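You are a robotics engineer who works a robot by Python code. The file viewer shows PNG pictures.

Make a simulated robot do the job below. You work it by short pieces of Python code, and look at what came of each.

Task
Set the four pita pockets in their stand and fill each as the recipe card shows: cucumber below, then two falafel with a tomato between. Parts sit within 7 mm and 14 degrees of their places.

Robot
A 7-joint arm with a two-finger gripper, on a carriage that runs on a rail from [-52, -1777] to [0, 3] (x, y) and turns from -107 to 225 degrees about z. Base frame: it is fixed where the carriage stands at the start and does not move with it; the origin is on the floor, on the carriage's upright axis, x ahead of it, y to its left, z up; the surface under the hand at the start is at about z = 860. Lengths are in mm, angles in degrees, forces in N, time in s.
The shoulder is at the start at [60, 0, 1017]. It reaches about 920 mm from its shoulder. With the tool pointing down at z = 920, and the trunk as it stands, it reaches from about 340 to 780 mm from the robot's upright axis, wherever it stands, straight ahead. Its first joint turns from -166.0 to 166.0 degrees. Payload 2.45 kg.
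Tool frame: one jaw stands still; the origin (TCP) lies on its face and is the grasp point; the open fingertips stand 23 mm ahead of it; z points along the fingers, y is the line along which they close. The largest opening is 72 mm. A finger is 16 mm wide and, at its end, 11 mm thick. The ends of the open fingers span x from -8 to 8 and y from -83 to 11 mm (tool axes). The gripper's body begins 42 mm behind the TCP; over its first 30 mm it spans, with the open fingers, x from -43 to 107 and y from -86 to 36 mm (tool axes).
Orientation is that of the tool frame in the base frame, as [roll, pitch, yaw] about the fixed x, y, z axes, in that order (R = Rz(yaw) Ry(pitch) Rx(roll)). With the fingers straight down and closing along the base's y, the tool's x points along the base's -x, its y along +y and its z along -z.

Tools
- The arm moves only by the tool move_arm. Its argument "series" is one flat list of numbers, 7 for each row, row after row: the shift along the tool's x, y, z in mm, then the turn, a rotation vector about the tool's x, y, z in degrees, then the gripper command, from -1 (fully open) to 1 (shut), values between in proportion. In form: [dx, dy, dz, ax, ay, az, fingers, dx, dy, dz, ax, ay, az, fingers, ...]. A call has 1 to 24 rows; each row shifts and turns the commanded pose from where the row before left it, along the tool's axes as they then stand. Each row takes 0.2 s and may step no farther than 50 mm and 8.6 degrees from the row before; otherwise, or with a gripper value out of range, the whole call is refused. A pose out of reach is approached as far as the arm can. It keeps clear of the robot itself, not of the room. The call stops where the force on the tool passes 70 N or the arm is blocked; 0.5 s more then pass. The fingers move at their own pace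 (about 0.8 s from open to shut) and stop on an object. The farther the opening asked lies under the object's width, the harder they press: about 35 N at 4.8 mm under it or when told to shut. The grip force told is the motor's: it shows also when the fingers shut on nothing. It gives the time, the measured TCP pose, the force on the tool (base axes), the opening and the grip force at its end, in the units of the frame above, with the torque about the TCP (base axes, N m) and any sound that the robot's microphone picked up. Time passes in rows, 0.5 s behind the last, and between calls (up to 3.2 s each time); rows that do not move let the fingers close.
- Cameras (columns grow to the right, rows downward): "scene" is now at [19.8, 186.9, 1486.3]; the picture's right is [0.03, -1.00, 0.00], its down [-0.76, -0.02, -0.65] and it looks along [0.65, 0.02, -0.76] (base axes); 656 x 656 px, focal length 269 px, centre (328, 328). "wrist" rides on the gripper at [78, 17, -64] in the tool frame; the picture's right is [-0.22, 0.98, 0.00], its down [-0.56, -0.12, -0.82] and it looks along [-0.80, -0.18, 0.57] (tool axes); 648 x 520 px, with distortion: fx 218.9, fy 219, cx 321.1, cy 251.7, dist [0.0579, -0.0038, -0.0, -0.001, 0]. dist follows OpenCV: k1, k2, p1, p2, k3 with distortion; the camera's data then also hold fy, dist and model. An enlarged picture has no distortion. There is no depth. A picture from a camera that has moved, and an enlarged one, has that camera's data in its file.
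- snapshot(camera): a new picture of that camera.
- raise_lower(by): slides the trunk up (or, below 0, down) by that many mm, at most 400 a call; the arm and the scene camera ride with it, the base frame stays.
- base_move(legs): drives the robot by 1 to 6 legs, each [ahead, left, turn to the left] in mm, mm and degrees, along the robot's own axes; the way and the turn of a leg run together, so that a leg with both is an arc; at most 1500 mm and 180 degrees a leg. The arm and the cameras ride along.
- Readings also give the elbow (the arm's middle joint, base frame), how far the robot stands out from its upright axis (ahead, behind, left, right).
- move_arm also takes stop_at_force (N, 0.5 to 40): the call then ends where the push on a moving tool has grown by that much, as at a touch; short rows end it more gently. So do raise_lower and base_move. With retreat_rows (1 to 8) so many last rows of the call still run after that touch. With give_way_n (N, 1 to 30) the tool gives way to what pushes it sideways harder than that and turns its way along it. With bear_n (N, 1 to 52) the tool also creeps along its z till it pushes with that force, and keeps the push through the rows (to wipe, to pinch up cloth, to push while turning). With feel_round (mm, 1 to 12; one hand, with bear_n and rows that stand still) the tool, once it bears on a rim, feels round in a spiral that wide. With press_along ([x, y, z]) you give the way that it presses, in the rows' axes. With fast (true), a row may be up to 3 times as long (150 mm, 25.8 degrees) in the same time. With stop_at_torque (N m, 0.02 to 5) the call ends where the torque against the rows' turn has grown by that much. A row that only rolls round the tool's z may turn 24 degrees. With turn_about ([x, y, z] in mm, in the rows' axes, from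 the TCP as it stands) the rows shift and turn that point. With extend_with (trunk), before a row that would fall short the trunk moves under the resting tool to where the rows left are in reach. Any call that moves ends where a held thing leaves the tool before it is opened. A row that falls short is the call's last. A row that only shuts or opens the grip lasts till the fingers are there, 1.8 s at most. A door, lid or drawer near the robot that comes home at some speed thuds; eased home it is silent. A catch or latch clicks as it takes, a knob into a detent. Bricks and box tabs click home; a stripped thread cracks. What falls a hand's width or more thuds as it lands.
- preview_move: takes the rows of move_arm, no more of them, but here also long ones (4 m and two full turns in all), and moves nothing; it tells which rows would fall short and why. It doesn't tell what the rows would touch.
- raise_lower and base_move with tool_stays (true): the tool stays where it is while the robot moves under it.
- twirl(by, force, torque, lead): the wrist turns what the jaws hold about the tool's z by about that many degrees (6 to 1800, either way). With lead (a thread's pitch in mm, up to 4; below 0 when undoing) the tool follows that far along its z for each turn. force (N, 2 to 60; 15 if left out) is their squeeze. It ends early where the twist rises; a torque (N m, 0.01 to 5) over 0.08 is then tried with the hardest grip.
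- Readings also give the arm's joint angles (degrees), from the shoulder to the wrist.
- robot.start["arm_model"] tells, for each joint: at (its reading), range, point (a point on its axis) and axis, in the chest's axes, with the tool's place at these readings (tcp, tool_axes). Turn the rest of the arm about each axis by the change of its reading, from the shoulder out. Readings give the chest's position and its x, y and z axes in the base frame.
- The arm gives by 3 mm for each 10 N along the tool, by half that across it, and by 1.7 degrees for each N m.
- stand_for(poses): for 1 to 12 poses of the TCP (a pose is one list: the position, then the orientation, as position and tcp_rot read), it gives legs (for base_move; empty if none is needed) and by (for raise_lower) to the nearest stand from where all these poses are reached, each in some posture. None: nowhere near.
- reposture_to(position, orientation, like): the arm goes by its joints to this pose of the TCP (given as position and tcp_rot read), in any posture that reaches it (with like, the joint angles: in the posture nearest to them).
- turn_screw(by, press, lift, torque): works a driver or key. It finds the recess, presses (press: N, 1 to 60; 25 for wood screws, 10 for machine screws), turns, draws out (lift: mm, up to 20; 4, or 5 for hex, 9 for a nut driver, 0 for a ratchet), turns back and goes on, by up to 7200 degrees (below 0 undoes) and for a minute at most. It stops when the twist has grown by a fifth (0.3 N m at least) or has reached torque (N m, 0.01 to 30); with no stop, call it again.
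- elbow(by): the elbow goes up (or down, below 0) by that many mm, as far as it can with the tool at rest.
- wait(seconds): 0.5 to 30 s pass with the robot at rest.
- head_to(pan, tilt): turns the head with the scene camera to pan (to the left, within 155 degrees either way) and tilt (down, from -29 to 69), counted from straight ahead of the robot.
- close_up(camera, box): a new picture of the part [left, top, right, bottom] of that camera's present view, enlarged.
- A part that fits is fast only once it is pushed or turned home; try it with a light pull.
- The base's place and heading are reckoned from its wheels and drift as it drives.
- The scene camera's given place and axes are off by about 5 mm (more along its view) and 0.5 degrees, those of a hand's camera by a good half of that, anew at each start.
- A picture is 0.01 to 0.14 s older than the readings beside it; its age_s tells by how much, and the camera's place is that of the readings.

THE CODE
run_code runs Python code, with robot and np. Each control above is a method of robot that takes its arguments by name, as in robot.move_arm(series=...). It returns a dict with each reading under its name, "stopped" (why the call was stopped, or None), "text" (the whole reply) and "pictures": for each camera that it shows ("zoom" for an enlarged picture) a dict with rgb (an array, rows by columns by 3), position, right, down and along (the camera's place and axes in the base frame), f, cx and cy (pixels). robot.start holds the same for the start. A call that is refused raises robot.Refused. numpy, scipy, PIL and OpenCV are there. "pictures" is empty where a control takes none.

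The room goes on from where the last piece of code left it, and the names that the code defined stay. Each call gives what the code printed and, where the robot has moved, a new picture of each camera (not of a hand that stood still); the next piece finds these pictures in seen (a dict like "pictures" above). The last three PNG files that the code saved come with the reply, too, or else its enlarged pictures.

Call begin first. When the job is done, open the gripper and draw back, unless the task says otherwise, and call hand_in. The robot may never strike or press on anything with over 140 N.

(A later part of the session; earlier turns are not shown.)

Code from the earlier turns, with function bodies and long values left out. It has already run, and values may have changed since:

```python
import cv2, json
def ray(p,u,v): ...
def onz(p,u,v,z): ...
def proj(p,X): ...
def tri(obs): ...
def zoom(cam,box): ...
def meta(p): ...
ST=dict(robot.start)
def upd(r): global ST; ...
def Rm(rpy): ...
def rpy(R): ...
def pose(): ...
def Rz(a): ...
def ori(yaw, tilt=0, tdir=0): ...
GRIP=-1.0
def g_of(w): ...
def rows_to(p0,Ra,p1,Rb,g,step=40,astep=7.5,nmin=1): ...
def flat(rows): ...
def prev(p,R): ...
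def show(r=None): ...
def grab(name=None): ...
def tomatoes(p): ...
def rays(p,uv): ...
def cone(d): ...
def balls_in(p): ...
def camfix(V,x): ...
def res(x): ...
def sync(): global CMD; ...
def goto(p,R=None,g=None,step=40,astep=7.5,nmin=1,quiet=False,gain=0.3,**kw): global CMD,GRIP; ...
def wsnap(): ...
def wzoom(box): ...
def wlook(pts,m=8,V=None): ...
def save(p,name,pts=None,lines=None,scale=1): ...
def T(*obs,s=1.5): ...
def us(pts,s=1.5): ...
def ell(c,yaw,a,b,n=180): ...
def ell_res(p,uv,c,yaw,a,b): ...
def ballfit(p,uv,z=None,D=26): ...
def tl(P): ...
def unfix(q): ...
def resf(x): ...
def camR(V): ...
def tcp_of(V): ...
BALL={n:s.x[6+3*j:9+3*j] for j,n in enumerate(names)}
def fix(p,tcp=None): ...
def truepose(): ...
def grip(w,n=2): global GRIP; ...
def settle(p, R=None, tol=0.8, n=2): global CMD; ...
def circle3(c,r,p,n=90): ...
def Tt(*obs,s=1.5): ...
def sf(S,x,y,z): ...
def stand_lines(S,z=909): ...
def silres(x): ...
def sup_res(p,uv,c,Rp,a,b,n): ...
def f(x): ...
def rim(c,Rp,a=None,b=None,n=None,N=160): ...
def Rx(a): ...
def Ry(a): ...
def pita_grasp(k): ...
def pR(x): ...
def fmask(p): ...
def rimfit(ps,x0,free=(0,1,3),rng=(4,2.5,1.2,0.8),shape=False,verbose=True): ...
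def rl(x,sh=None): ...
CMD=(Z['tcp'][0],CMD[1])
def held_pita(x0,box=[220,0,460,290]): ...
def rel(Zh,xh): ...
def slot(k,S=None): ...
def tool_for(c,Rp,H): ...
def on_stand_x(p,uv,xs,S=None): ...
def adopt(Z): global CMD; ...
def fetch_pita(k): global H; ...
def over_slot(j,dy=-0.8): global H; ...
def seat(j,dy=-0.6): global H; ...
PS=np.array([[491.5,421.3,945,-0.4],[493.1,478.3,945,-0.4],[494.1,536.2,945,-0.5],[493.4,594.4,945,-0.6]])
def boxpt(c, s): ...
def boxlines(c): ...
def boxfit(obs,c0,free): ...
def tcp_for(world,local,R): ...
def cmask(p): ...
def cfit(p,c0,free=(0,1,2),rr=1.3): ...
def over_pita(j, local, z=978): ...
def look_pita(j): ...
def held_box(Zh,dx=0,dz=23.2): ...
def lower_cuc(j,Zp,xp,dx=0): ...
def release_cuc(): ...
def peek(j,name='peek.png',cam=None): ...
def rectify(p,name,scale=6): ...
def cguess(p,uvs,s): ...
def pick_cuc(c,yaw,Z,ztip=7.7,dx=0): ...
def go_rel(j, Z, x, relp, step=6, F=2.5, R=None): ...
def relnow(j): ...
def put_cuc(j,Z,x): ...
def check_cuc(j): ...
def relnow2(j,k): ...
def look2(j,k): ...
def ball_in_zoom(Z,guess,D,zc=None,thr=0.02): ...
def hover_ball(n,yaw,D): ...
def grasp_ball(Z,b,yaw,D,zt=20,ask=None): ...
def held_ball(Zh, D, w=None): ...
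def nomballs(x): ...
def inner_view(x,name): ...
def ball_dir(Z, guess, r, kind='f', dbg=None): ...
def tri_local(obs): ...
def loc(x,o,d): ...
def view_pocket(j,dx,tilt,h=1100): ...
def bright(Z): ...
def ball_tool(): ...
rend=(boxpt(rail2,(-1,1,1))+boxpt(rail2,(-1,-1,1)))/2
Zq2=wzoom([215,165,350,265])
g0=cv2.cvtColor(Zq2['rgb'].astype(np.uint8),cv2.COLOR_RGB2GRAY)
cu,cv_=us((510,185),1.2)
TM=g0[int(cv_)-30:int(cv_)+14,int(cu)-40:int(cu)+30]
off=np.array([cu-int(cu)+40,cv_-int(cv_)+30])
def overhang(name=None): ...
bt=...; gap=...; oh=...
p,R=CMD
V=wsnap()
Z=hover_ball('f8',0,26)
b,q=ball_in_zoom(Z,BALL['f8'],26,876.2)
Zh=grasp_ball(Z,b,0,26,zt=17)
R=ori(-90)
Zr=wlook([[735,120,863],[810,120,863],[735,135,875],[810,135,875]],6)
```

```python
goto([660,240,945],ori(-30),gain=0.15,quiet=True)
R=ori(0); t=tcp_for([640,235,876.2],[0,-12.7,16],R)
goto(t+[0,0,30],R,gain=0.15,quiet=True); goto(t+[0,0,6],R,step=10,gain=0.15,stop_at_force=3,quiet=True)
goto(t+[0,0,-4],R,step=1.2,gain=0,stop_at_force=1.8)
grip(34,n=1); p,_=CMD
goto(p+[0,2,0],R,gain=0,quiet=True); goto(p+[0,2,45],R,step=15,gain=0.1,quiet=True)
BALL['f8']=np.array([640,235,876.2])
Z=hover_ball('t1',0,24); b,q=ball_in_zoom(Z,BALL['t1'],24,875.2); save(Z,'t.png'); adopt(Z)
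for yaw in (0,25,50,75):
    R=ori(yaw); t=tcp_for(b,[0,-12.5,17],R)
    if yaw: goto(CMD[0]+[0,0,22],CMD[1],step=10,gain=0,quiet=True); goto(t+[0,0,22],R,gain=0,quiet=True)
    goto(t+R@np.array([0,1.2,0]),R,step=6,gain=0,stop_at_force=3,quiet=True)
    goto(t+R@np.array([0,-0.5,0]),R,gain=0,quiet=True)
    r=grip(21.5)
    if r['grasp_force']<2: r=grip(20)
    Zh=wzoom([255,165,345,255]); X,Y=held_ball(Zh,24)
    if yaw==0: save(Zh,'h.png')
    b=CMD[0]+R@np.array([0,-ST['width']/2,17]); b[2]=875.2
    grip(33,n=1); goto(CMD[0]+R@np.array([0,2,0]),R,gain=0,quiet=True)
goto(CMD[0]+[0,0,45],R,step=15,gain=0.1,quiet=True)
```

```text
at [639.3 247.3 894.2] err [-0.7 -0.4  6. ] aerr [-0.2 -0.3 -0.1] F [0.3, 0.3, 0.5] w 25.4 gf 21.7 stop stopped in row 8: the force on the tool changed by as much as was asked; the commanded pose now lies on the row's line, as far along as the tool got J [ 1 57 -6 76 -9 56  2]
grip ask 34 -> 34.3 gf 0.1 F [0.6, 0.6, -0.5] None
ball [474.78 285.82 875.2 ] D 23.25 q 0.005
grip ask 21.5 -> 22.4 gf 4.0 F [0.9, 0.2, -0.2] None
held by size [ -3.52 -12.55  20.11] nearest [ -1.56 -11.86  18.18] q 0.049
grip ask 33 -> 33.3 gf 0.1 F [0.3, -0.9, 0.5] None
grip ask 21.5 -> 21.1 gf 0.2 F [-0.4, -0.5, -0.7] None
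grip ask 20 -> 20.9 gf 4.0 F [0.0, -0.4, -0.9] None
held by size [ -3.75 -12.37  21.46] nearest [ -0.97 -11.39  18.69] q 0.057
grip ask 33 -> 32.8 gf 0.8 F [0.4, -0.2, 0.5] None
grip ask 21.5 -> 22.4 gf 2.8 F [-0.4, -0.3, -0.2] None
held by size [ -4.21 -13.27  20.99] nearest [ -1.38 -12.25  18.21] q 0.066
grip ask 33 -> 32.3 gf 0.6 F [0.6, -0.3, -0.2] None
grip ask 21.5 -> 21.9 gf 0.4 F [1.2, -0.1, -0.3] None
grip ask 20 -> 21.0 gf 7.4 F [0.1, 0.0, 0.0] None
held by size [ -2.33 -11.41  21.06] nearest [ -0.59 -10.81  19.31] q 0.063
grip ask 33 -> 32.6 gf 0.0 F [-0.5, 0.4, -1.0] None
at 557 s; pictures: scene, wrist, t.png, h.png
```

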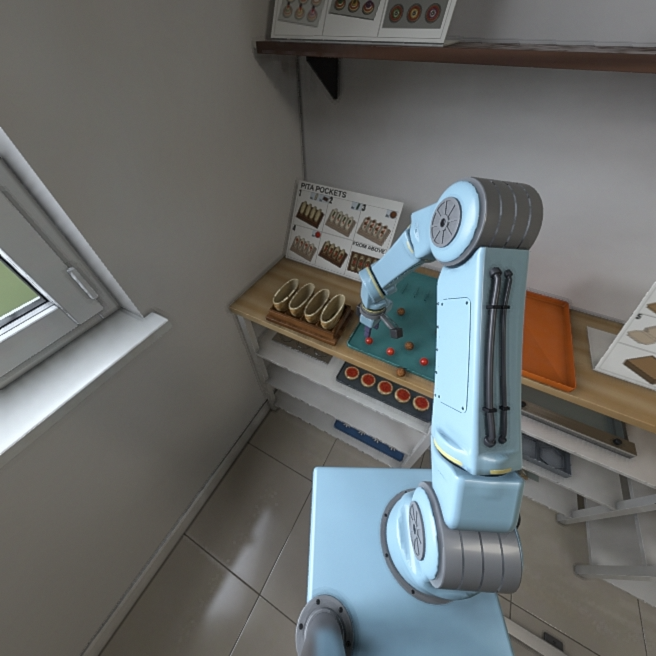

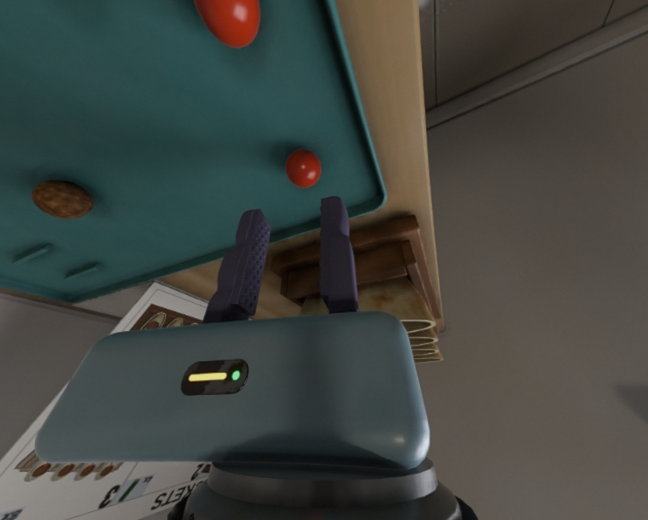

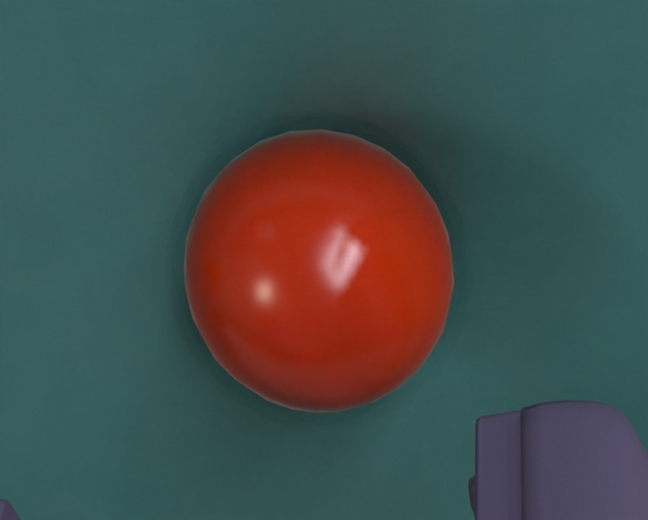

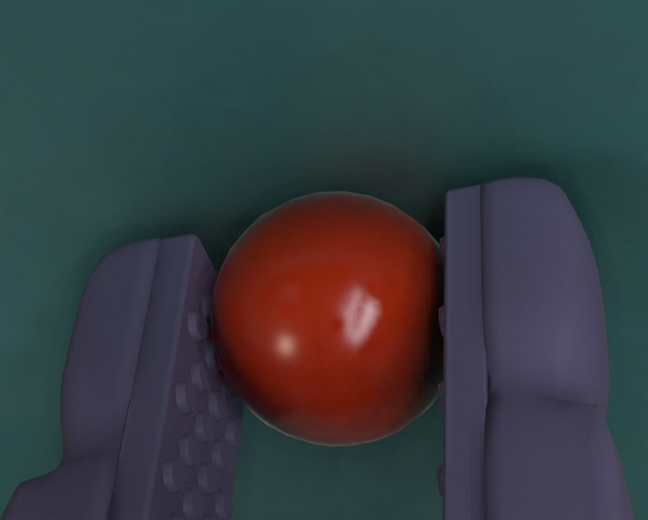

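```python
BALL['t1']=b.copy()
goto(CMD[0]*[1,1,0]+[0,0,990],CMD[1],g=g_of(0.5),step=20,gain=0.15,quiet=True)
Zp,xp=over_pita(0,[0,-38,20],z=980)
j=0
r=go_rel(j,Zp,xp,[-38,0,4],step=8,F=2.5); assert not r['stopped']
Z,x,q=relnow(j)
r=go_rel(j,Z,x,[-38,0,-10],step=1,F=1.8)
Z,x,q=relnow(j)
```

```text
at [456.1 421.6 981.1] err [ 1.6 -1.   1.1] aerr [-0.1  0.3 -0.1] F [0.9, -0.4, -0.5] w 0.1 gf 28.5 stop None J [ -8  43  18  90 -32  58 -48]
rim [492.   423.08 943.18  -0.5    0.     0.  ] n 272 mad 0.13 
rim [493.43 424.51 946.16  -0.1    0.     0.  ] n 254 mad 0.16 
   tcp rel [-38.54  -0.68   1.73]
at [451.9 423.5 942.2] err [-3.53 -1.08  6.04] aerr [ 0.1 -0.  -0.3] F [0.8, -0.1, 0.8] w 0.1 gf 27.2 stop stopped in row 9: the force on the tool changed by as much as was asked; the commanded pose now lies on the row's line, as far along as the tool got J [ -9  46  17  92 -31  52 -44]
rim [493.48 423.05 944.23  -0.63   0.     0.  ] n 251 mad 0.15 
   tcp rel [-38.7   -0.23  -3.78]
at 566 s; pictures: scene, wrist, pita.png
```

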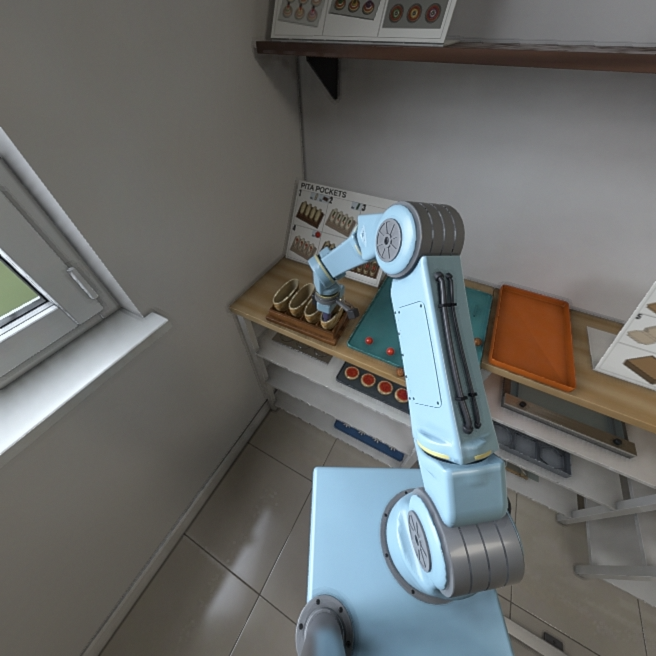

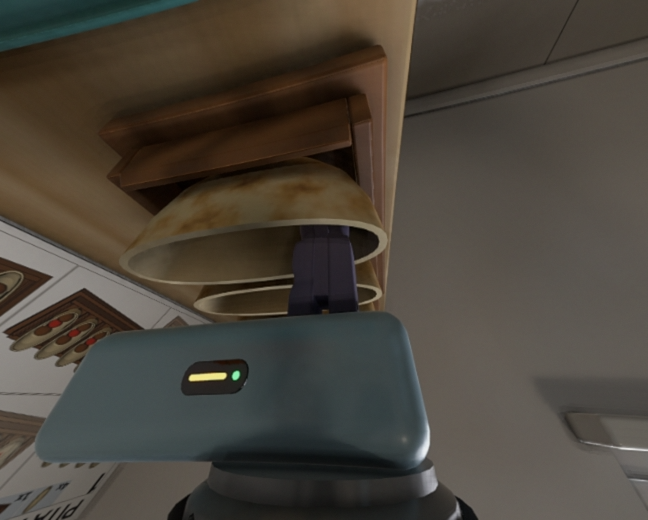

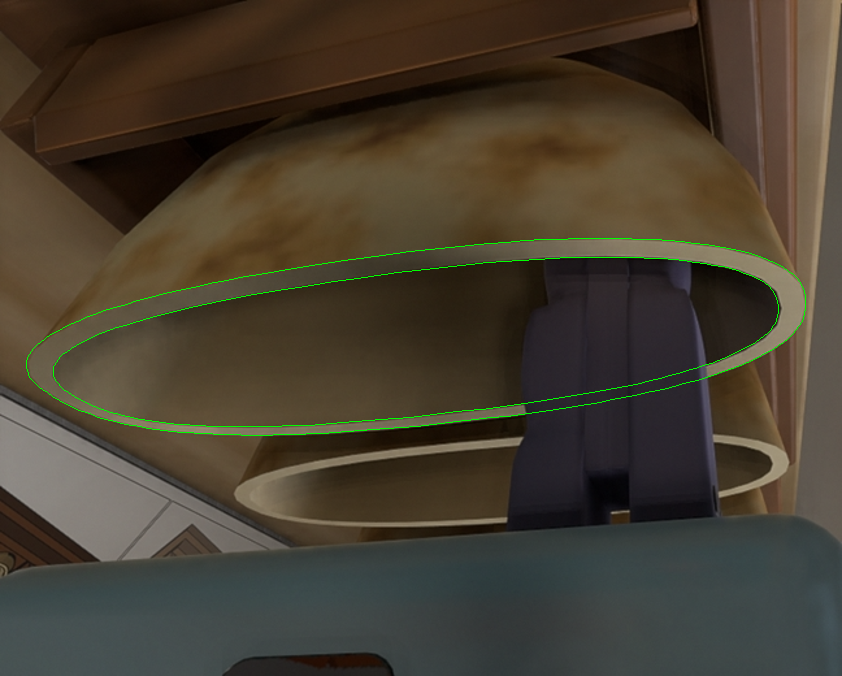

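```python
def roll_up(sign,th0=52,extra=4,F=2.5,r_=12.6):
    global CMD
    p,R=CMD; rows=[]; th=np.radians(np.linspace(th0,0,19))
    P=np.stack([sign*(-r_*np.sin(th)-r_*th),0*th,r_*np.cos(th)],1)
    P=np.r_[P,[P[-1]+[sign*extra*k/4,0,0] for k in range(1,5)]]
    rows=[[0,0,0,0,0,0,GRIP]]+[list(R.T@d)+[0,0,0,GRIP] for d in np.diff(P,axis=0)]
    r=upd(robot.move_arm(series=flat(rows),bear_n=F)); print(r['text']); sync()
roll_up(+1)
Z,x,q=relnow(0)
```

```text
time: 571.1
position: [477.9, 425.6, 944.8]
tcp_rot: [179.9, 0.1, -90.4]
wrist_force: [-1.4, -0.5, 4.5]
moment: [0.02, 0.08, 0.03]
width: 0.1
grasp_force: 27.6
joint angles: [-7.7, 48.0, 17.3, 87.4, -31.9, 55.1, -47.9]
elbow: [320.4, 212.2, 1320.1]
joints allow a turn about the tool's z of: [330.0, -140.0]
trunk travel left (down, up): [-557.0, 33.0]
robot x, y, heading: [1.9, -0.7, 24.8]
stands out: [691.0, 1002.0, 245.0, 1830.0]
chest position: [0.4, -0.2, 1074.7]
chest axes: [[0.9061, 0.423, 0.0003], [-0.423, 0.9061, 0.0], [-0.0003, -0.0002, 1.0]]
head pan, tilt: [1.6, 49.4]
rim [492.2  422.56 945.44  -0.34   0.     0.  ] n 269 mad 0.11 
   tcp rel [-15.27   0.87  -0.61]
at 571 s; pictures: scene, wrist, pita.png
```

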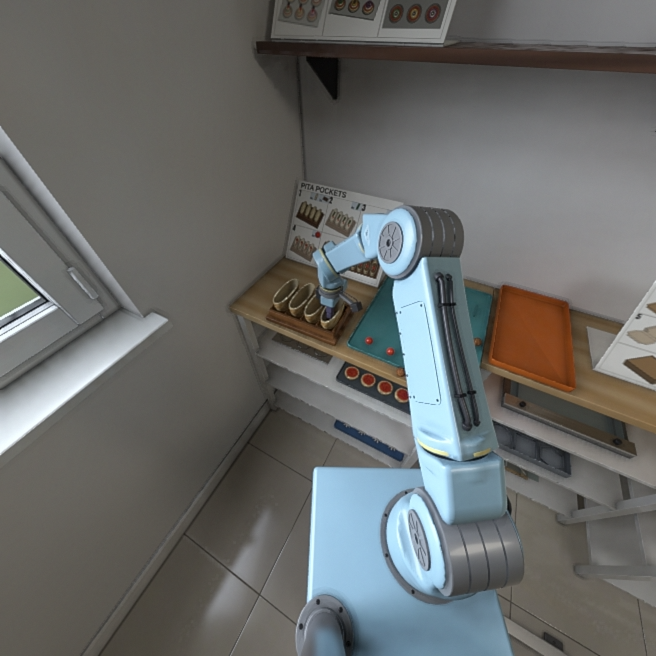

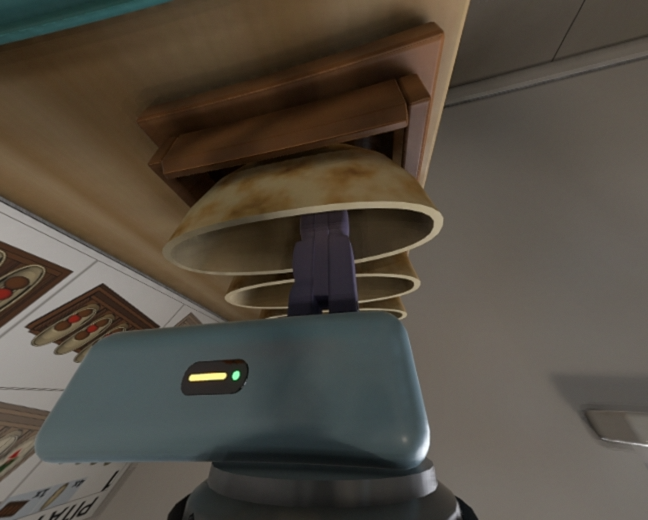

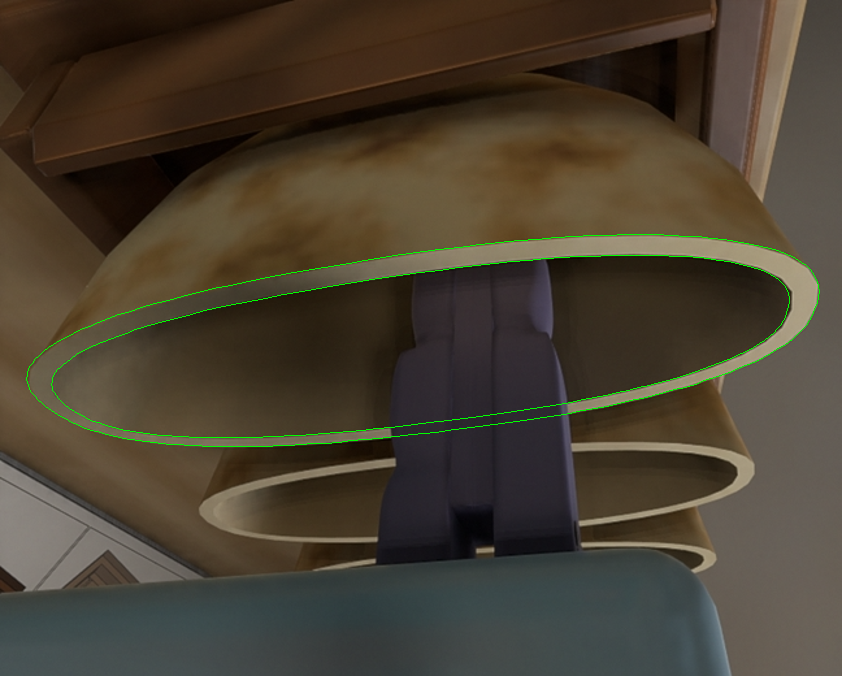

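```python
p,R=CMD
rows=[list(R.T@np.array([1.,0,0]))+[0,0,0,GRIP]]*4
r=upd(robot.move_arm(series=flat(rows),bear_n=2)); print(r['wrist_force']); sync()
Z,x,q=relnow(0); adopt(Z); p,R=CMD
goto(p+[0,0,5],R,step=1,gain=0,quiet=True)
goto([p[0],p[1],1000],R,step=12,gain=0.15,quiet=True)
goto([p[0],p[1]-15,1015],ori(100,8,30),gain=0.15,quiet=True)
Z2,xk=view_pocket(0,15,27,1095)
def show_in(Z,x,name='in.png',extra=[]):
    save(bright(Z),name,lines=[circle3(b,r,Z) for b,r in zip(nomballs(x),(13.2,11.7,13.2))]+extra,scale=1.3)
show_in(Z2,xk)
```

```text
[-0.9, 0.4, 3.5]
rim [493.34 422.19 943.95  -0.48   0.     0.  ] n 275 mad 0.12 
   tcp rel [-10.72   0.63   0.21]
rim [494.56 422.21 944.28  -0.48   0.     0.  ] n 260 mad 0.08
at 579 s; pictures: scene, wrist, pita.png, in.png
```

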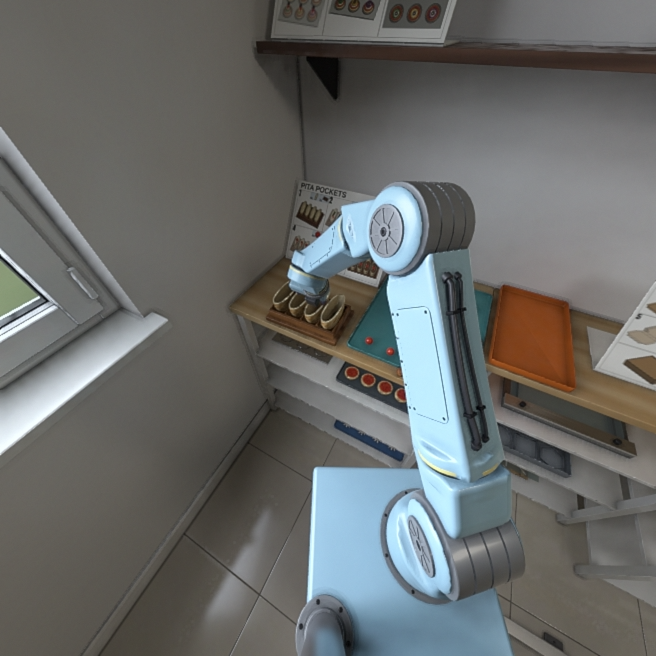

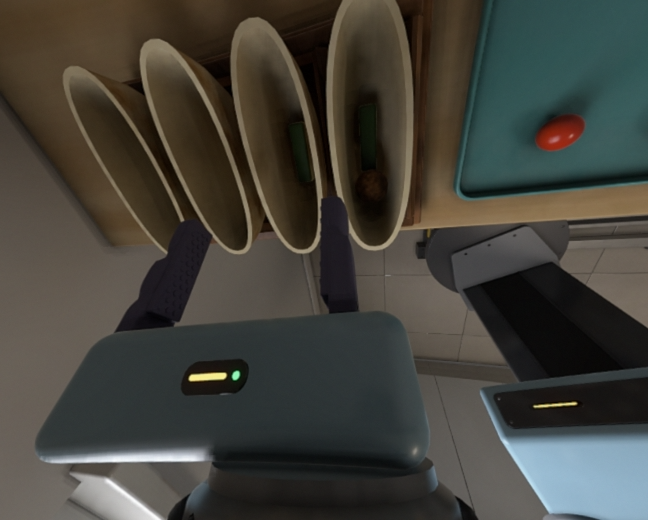

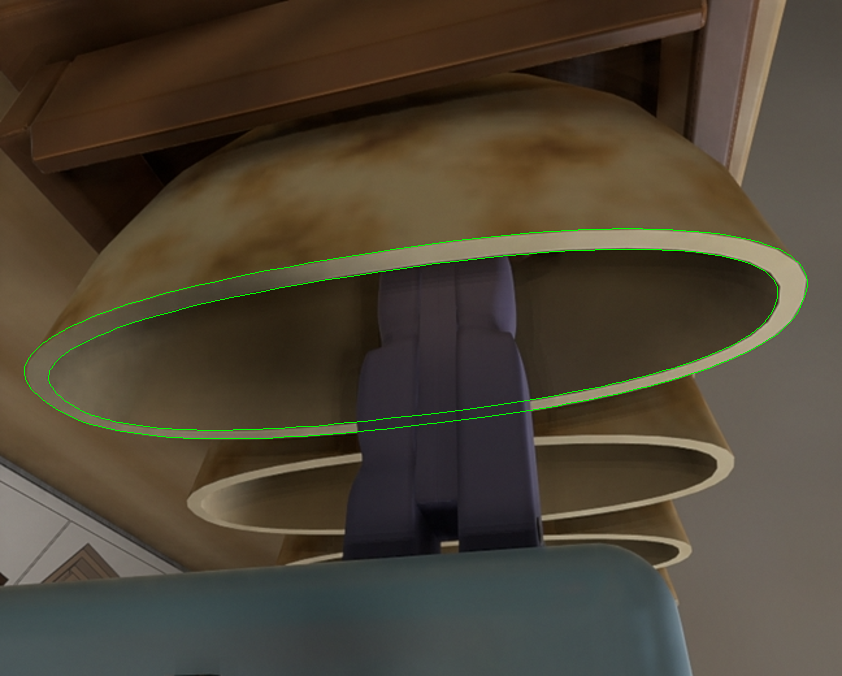

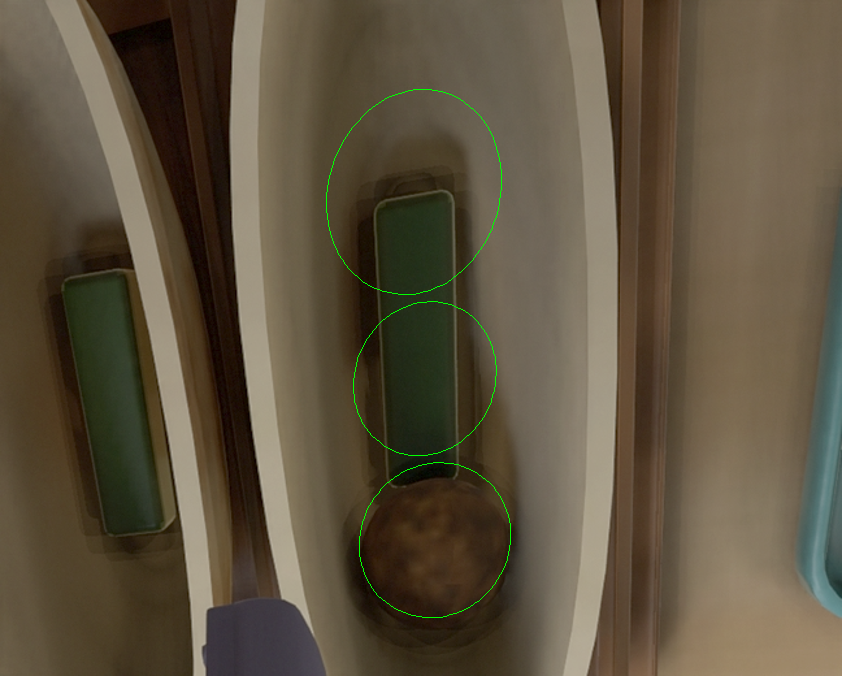

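```python
def cuc_ends(Z,x):
    # dark-green top face -> extent in pocket axes on the plane of the cucumber's top
    a=cv2.GaussianBlur(Z['rgb'].astype(np.float32),(0,0),1.0)
    m=((a[...,1]>a[...,0]*1.08)).astype(np.uint8); m=cv2.morphologyEx(m,cv2.MORPH_OPEN,np.ones((3,3)))
    v,u=np.nonzero(m); d=rays(Z,np.stack([u,v],1)); o=np.array(Z['position'])
    P=o+d*((x[2]-48.7-o[2])/d[:,2])[:,None]; L=(P-x[:3])@Rz(x[3]); L=L[(np.abs(L[:,1])<11)&(np.abs(L[:,0])<35)]
    if len(L)<50: return None
    return np.percentile(L[:,0],[0.3,99.7]),np.percentile(L[:,1],[0.5,99.5])
def survey(j,guesses,views=((15,27,1095),(65,22,1100),(-50,48,1110))):
    obs={k:[] for k in guesses}; out={}
    for i,(dx,tl_,h) in enumerate(views):
        Z,x=view_pocket(j,dx,tl_,h); L=[]
        for k,(g,r,kind) in guesses.items():
            try:
                o,d,gb,info=ball_dir(Z,x[:3]+Rz(x[3])@np.array(g,float),r,kind); obs[k].append(loc(x,o,d)); L.append(circle3(gb,r,Z))
                if info[0]<45 or info[2]>0.5: print('   weak',k,i,info)
            except Exception as e: print('   fail',k,i,e)
        print('   cucumber',cuc_ends(Z,x))
        save(bright(Z),'v%d.png'%i,lines=L)
    for k in guesses:
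        X,e=tri_local(obs[k]); nom=np.array([26.3*np.sign(X[0]),0,-35.1]) if guesses[k][2]=='f' else np.array([0,0,-36.8])
        print(k,X,e,'off nominal %.1f'%np.linalg.norm(X-nom)); out[k]=X
    return out
survey(0,{'A':((-30,0,-40),13.2,'f')})
```

```text
rim [493.64 421.41 944.09  -0.51   0.     0.  ] n 260 mad 0.09 
   cucumber (array([-16.78,  26.43]), array([-5.43,  6.05]))
rim [492.58 423.95 945.81  -0.4    0.     0.  ] n 257 mad 0.09 
   cucumber (array([-16.42,  26.89]), array([-5.57,  6.02]))
rim [495.43 421.61 943.45  -0.54   0.     0.  ] n 299 mad 0.12 
   cucumber (array([-15.07,  26.23]), array([-5.34,  5.27]))
A [-30.41   0.29 -42.96] [0.1, 0.0, 0.1] off nominal 8.9
at 581 s; pictures: scene, wrist, v0.png, v1.png, v2.png
```

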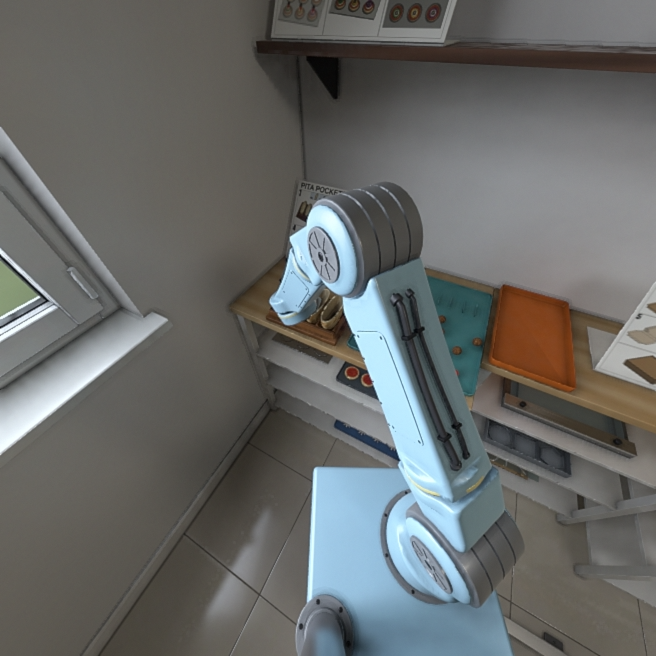

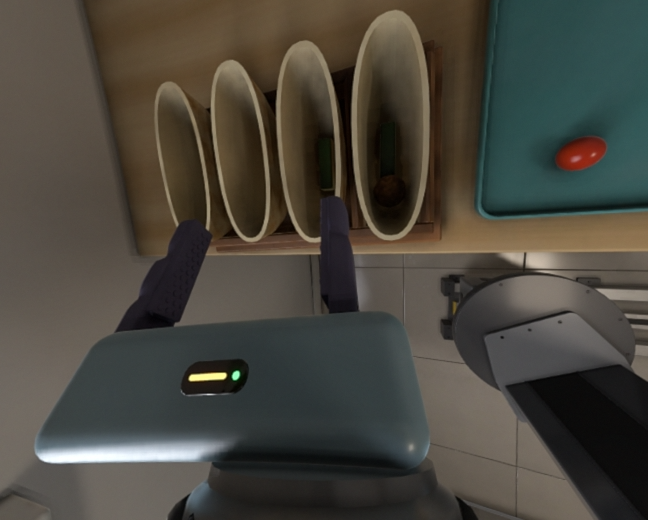

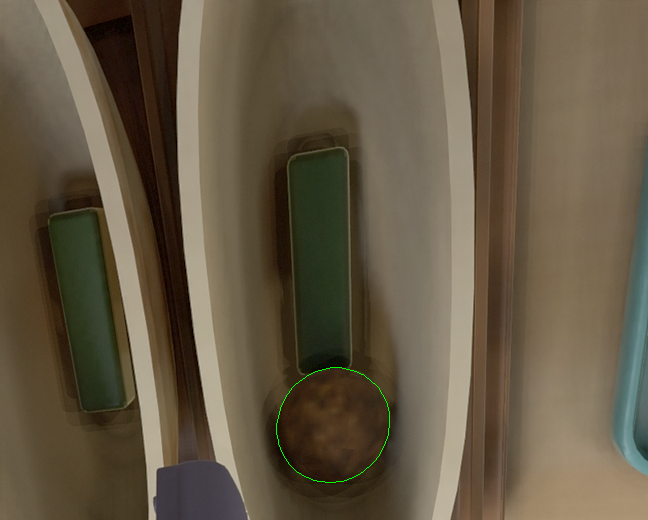

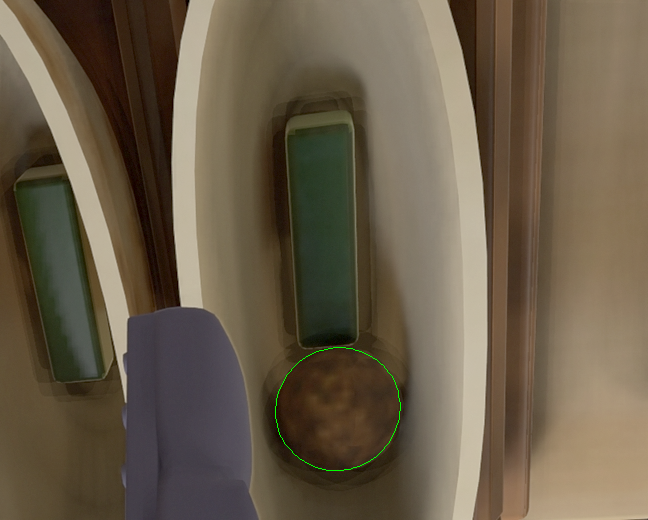

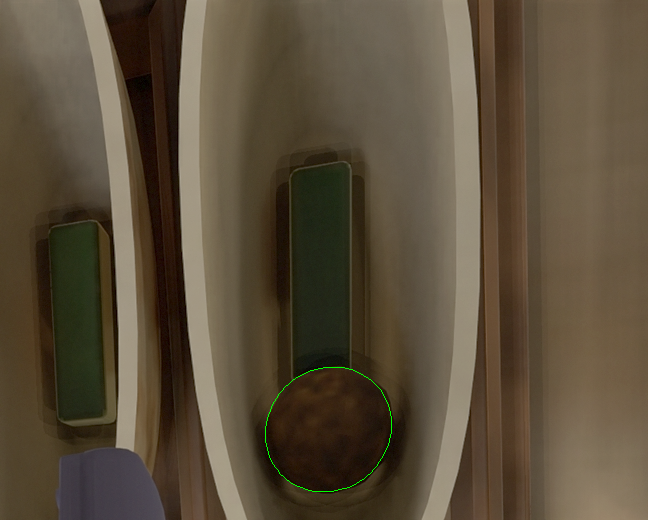

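```python
goto([480,400,1040],ori(120,10,30),gain=0.15,quiet=True)
Z=hover_ball('f6',90,26); b,q=ball_in_zoom(Z,BALL['f6'],26,876.2); adopt(Z)
def qgrip(w):
    global GRIP
    GRIP=g_of(w); return upd(robot.move_arm(series=flat([[0,0,0,0,0,0,GRIP]]*2)))
WID=[]
for i,yaw in enumerate((90,79,68,57,45,34,23,12,0,-22,-45,-67)):
    R=ori(yaw); t=tcp_for(b,[0,-12.4,17],R)
    goto(t+R@np.array([0,2.5,0]),R,g=g_of(34),step=8,astep=6,gain=0,stop_at_force=3,quiet=True)
    goto(t,R,gain=0,quiet=True)
    r=qgrip(23.3)
    if r['grasp_force']<4: r=qgrip(22.3)
    ws=[r['width']]+[upd(robot.wait(seconds=0.5))['width'] for k in range(1)]
    WID.append((yaw,np.mean(ws),r['grasp_force'])); print(WID[-1])
    b=CMD[0]+R@np.array([0,-ws[0]/2-0.2,17]); b[2]=876.2
    qgrip(34); goto(CMD[0]+R@np.array([0,2.5,0]),R,gain=0,quiet=True)
goto(CMD[0]+[0,0,45],R,step=15,gain=0.1,quiet=True); BALL['f6']=b.copy()
```

```text
ball [508.28 170.46 876.2 ] D 26.86 q 0.012
(90, np.float64(23.6), 9.2)
(79, np.float64(24.6), 8.8)
(68, np.float64(25.2), 11.7)
(57, np.float64(24.8), 12.1)
(45, np.float64(23.7), 9.4)
(34, np.float64(24.4), 9.0)
(23, np.float64(25.3), 12.7)
(12, np.float64(24.7), 12.5)
(0, np.float64(23.6), 9.0)
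(-22, np.float64(25.2), 13.9)
(-45, np.float64(23.2), 9.4)
(-67, np.float64(25.1), 12.1)
at 644 s; pictures: scene, wrist, 808_zoom.png
```

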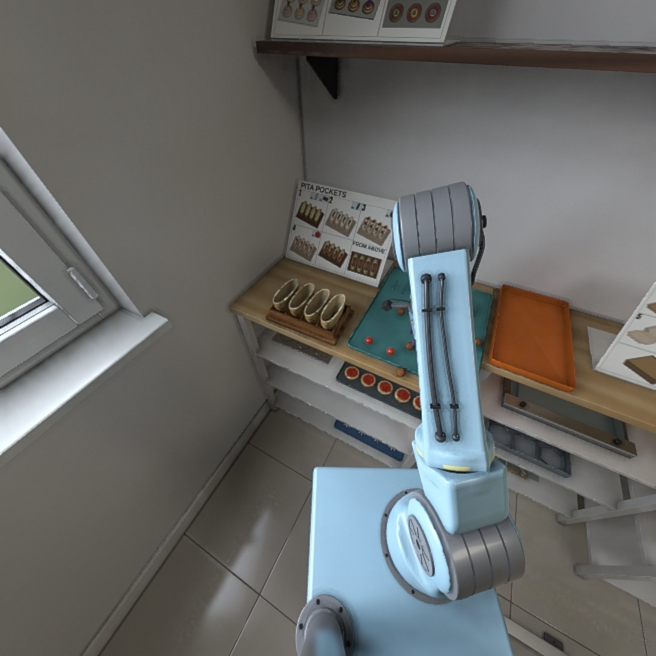

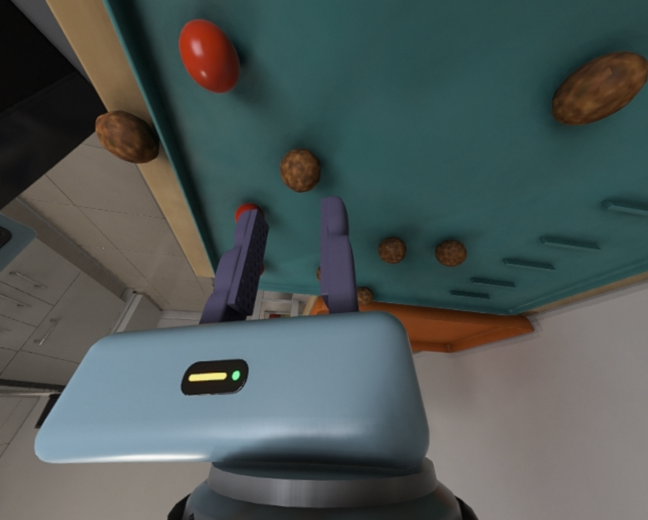

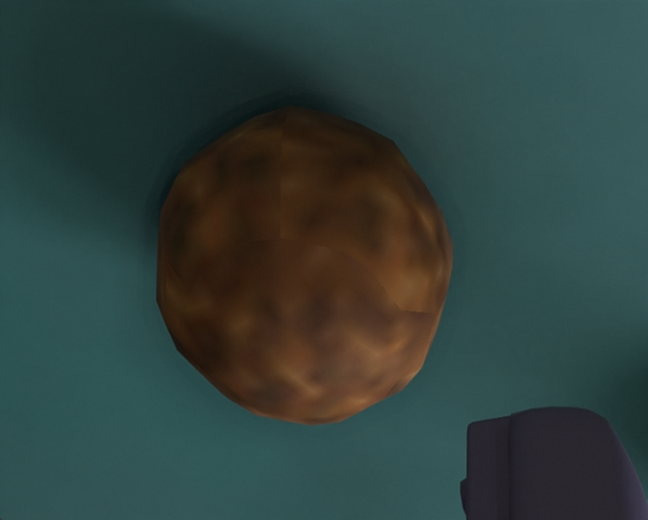

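```python
def widths(n,yaws,D=26,zc=876.2,ask=23.5):
    Z=hover_ball(n,yaws[0],D); b,q=ball_in_zoom(Z,BALL[n],D,zc); adopt(Z); out=[]
    for i,yaw in enumerate(yaws):
        R=ori(yaw); t=tcp_for(b,[0,-(D/2-0.3),17],R)
        goto(t+R@np.array([0,2.8,0]),R,g=g_of(D+9),step=8,astep=6,gain=0,stop_at_force=3,quiet=True)
        goto(t,R,gain=0,quiet=True)
        r=qgrip(ask)
        if r['grasp_force']<4: r=qgrip(ask-1.2)
        if r['grasp_force']<3: r=qgrip(ask-2.4)
        w=(r['width']+upd(robot.wait(seconds=0.5))['width'])/2
        out.append((yaw,round(w,1),r['grasp_force']))
        b=CMD[0]+R@np.array([0,-w/2-0.2,17]); b[2]=zc
        qgrip(D+9); goto(CMD[0]+R@np.array([0,2.8,0]),R,gain=0,quiet=True)
    goto(CMD[0]+[0,0,45],R,step=15,gain=0.1,quiet=True); BALL[n]=b.copy(); print(out); return out
W8=widths('f8',list(range(-60,121,12)))
```

```text
at [648.9 241.2 987.5] err [-4.09 -1.3   2.5 ] aerr [-0.32  0.16 -0.1 ] F [0.1, -0.3, 0.1] w 37.0 gf 0.0 stop None J [ -9  53 -29  71   5  74  43]
ball [641.71 235.31 876.2 ] D 26.61 q 0.009
[(-60, 24.3, 9.2), (-48, 23.8, 8.5), (-36, 24.4, 9.1), (-24, 25.0, 11.2), (-12, 25.3, 11.8), (0, 25.8, 14.0), (12, 24.5, 10.7), (24, 25.2, 11.7), (36, 24.9, 15.6), (48, 25.3, 15.6), (60, 25.2, 12.3), (72, 25.0, 11.7), (84, 25.3, 15.7), (96, 25.0, 11.9), (108, 25.1, 9.5), (120, 24.4, 8.9)]
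at 720 s; pictures: scene, wrist, 891_zoom.png
```

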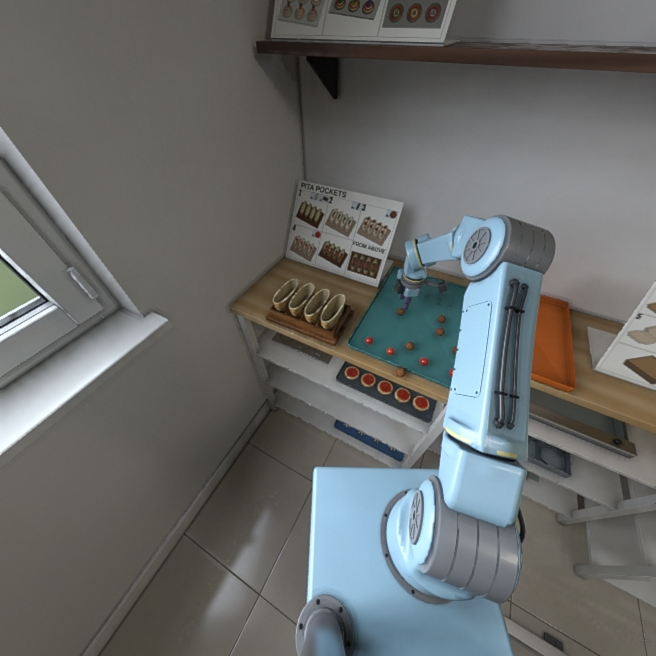

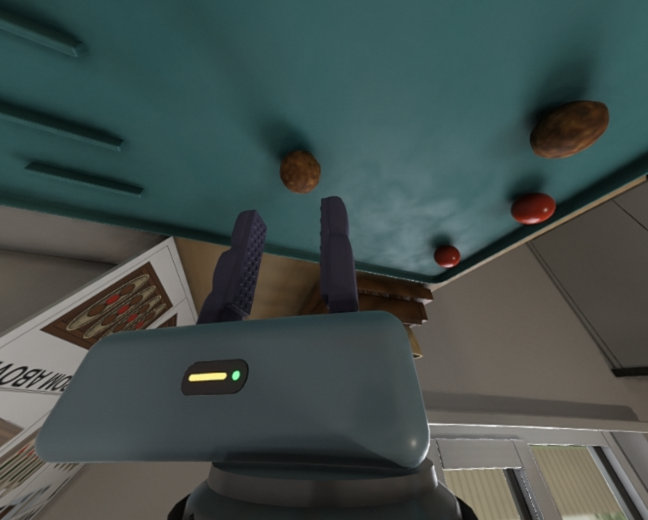

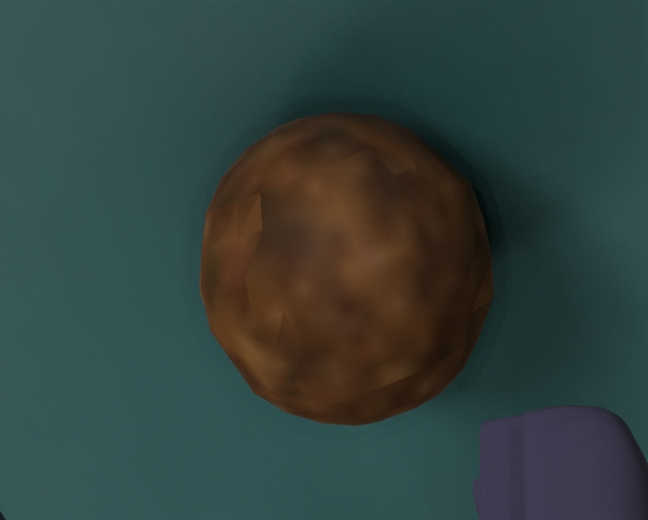

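```python
PS[0]=[493.3,422.3,945,-0.5]
def tilted(x,alpha,yaw=90):
    # fingers lean toward the fixed jaw's side by alpha (about the tool's x)
    R=ori(yaw+x[3]); return R@Rx(-alpha)
Rt=tilted(PS[0],15); print(Rt[:,2],Rt[:,1])
def go_ball(Z,x,ballrel,local,R,step=6,F=2.5):
    adopt(Z); t=tcp_for(x[:3]+Rz(x[3])@np.array(ballrel,float),local,R)
    return goto(t,R,step=step,gain=0,stop_at_force=F,quiet=True)
def ballnow(j,local):
    Z,x=look_pita(j); p,R=Z['tcp']; q=Rz(x[3]).T@(p+R@np.array(local,float)-x[:3]); print('   point rel',q); return Z,x,q
goto([600,260,1005],ori(90),gain=0.15,quiet=True,g=g_of(29.5))
goto([520,380,1010],Rt,gain=0.15,quiet=True)
A=np.array([-30.4,0.3,-43]); LOC=[0,-13.3,27.3]
goto(tcp_for(PS[0,:3]+A+[0,0,55],LOC,Rt),Rt,step=20,gain=0.15)
Z,x,q=ballnow(0,LOC)
r=go_ball(Z,x,A+[0.5,0,18],LOC,Rt,step=8); Z,x,q=ballnow(0,LOC)
r=go_ball(Z,x,A+[0,0,6],LOC,Rt,step=2,F=2); Z,x,q=ballnow(0,LOC)
r=go_ball(Z,x,A,LOC,Rt,step=1,F=2); Z,x,q=ballnow(0,LOC)
```

```text
[-0.26  0.   -0.97] [-0.97  0.01  0.26]
at [455.4 422.2 987.4] err [-1.72 -0.45  0.59] aerr [0.1 0.1 0.3] F [-0.3, -0.7, 0.3] w 29.3 gf 0.0 stop None J [ -6  47  18  81 -24  75 -65]
rim [492.75 423.18 944.38  -0.49   0.     0.  ] n 242 mad 0.11 
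   point rel [-29.09  -0.5   12.97]
rim [493.34 422.89 943.71  -0.47   0.     0.  ] n 237 mad 0.12 
   point rel [-31.09   0.15 -25.58]
rim [492.66 421.46 944.19  -0.7    0.     0.  ] n 206 mad 0.1 
   point rel [-29.91  -0.75 -37.07]
at [454.4 424.3 933.5] err [-2.08  2.12  2.5 ] aerr [ 0.1  0.2 -0.1] F [-0.4, -0.7, 0.8] w 29.3 gf 0.0 stop None J [ -6  52  18  83 -22  68 -62]
rim [492.32 421.82 947.28   1.74   0.     0.  ] n 114 mad 0.16 
   point rel [-30.75   2.84 -44.32]
at 729 s; pictures: scene, wrist, pita.png
```

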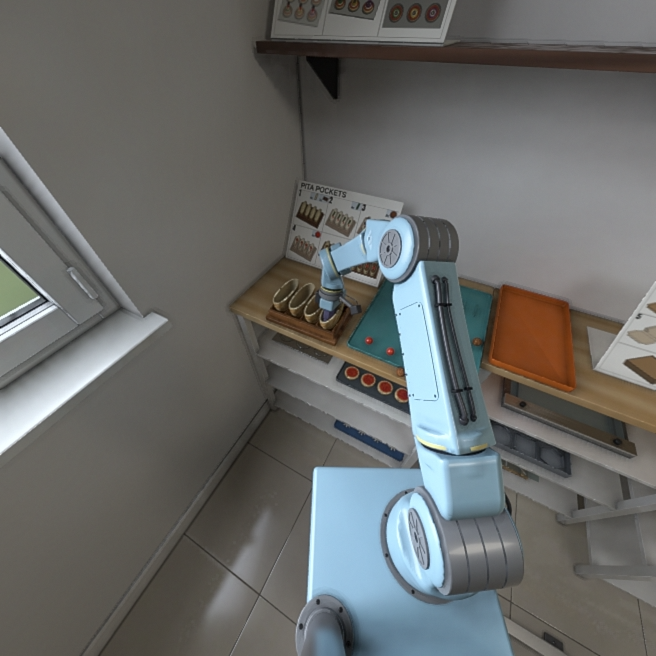

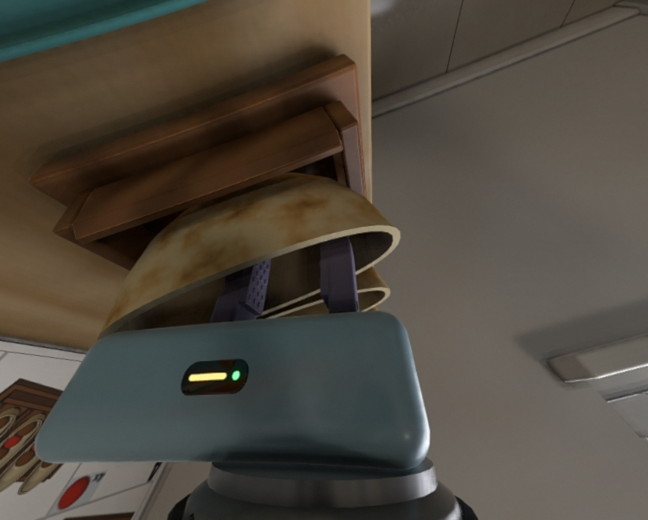

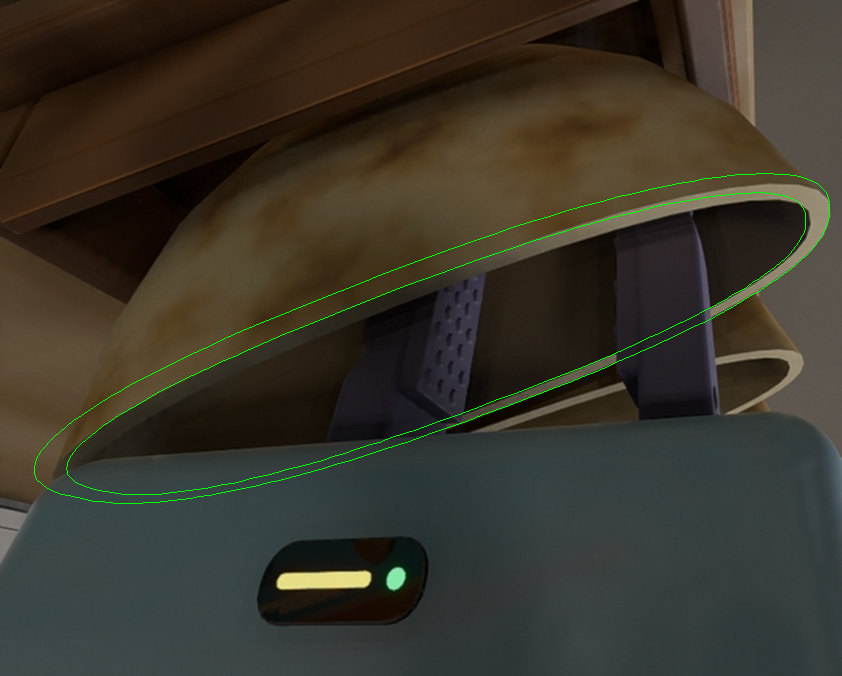

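```python
x6=rimfit([Z],[492,423,944.5,-0.6],free=range(6),rng=(5,4,3,2,1.2,0.8)); p,R=Z['tcp']; print(pR(x6).T@(p+R@np.array(LOC)-x6[:3]))
save(Z,'z0.png',lines=rl(x6))
r=grip(22.0)
p,R=CMD
if r['grasp_force']>3:
    r=goto(p+[2,0,8],R,step=2,gain=0,quiet=True); print(r['width'],r['grasp_force'],r['wrist_force'],r['stopped'])
    if r['grasp_force']>3:
        r=goto(p+[8,0,70],R,step=8,gain=0,quiet=True); print(r['width'],r['grasp_force'],r['wrist_force'],r['stopped'])
```

```text
rim [487.28 427.26 943.02  -6.02  -3.06  -1.2 ] n 129 mad 0.16 
[-27.36  -5.4  -38.78]
grip ask 22.0 -> 24.3 gf 21.4 F [-0.2, 0.8, 0.4] None
24.3 21.2 [-0.1, -0.7, -0.7] None
24.3 21.3 [-0.2, 0.3, 0.7] None
at 733 s; pictures: scene, wrist, z0.png
```

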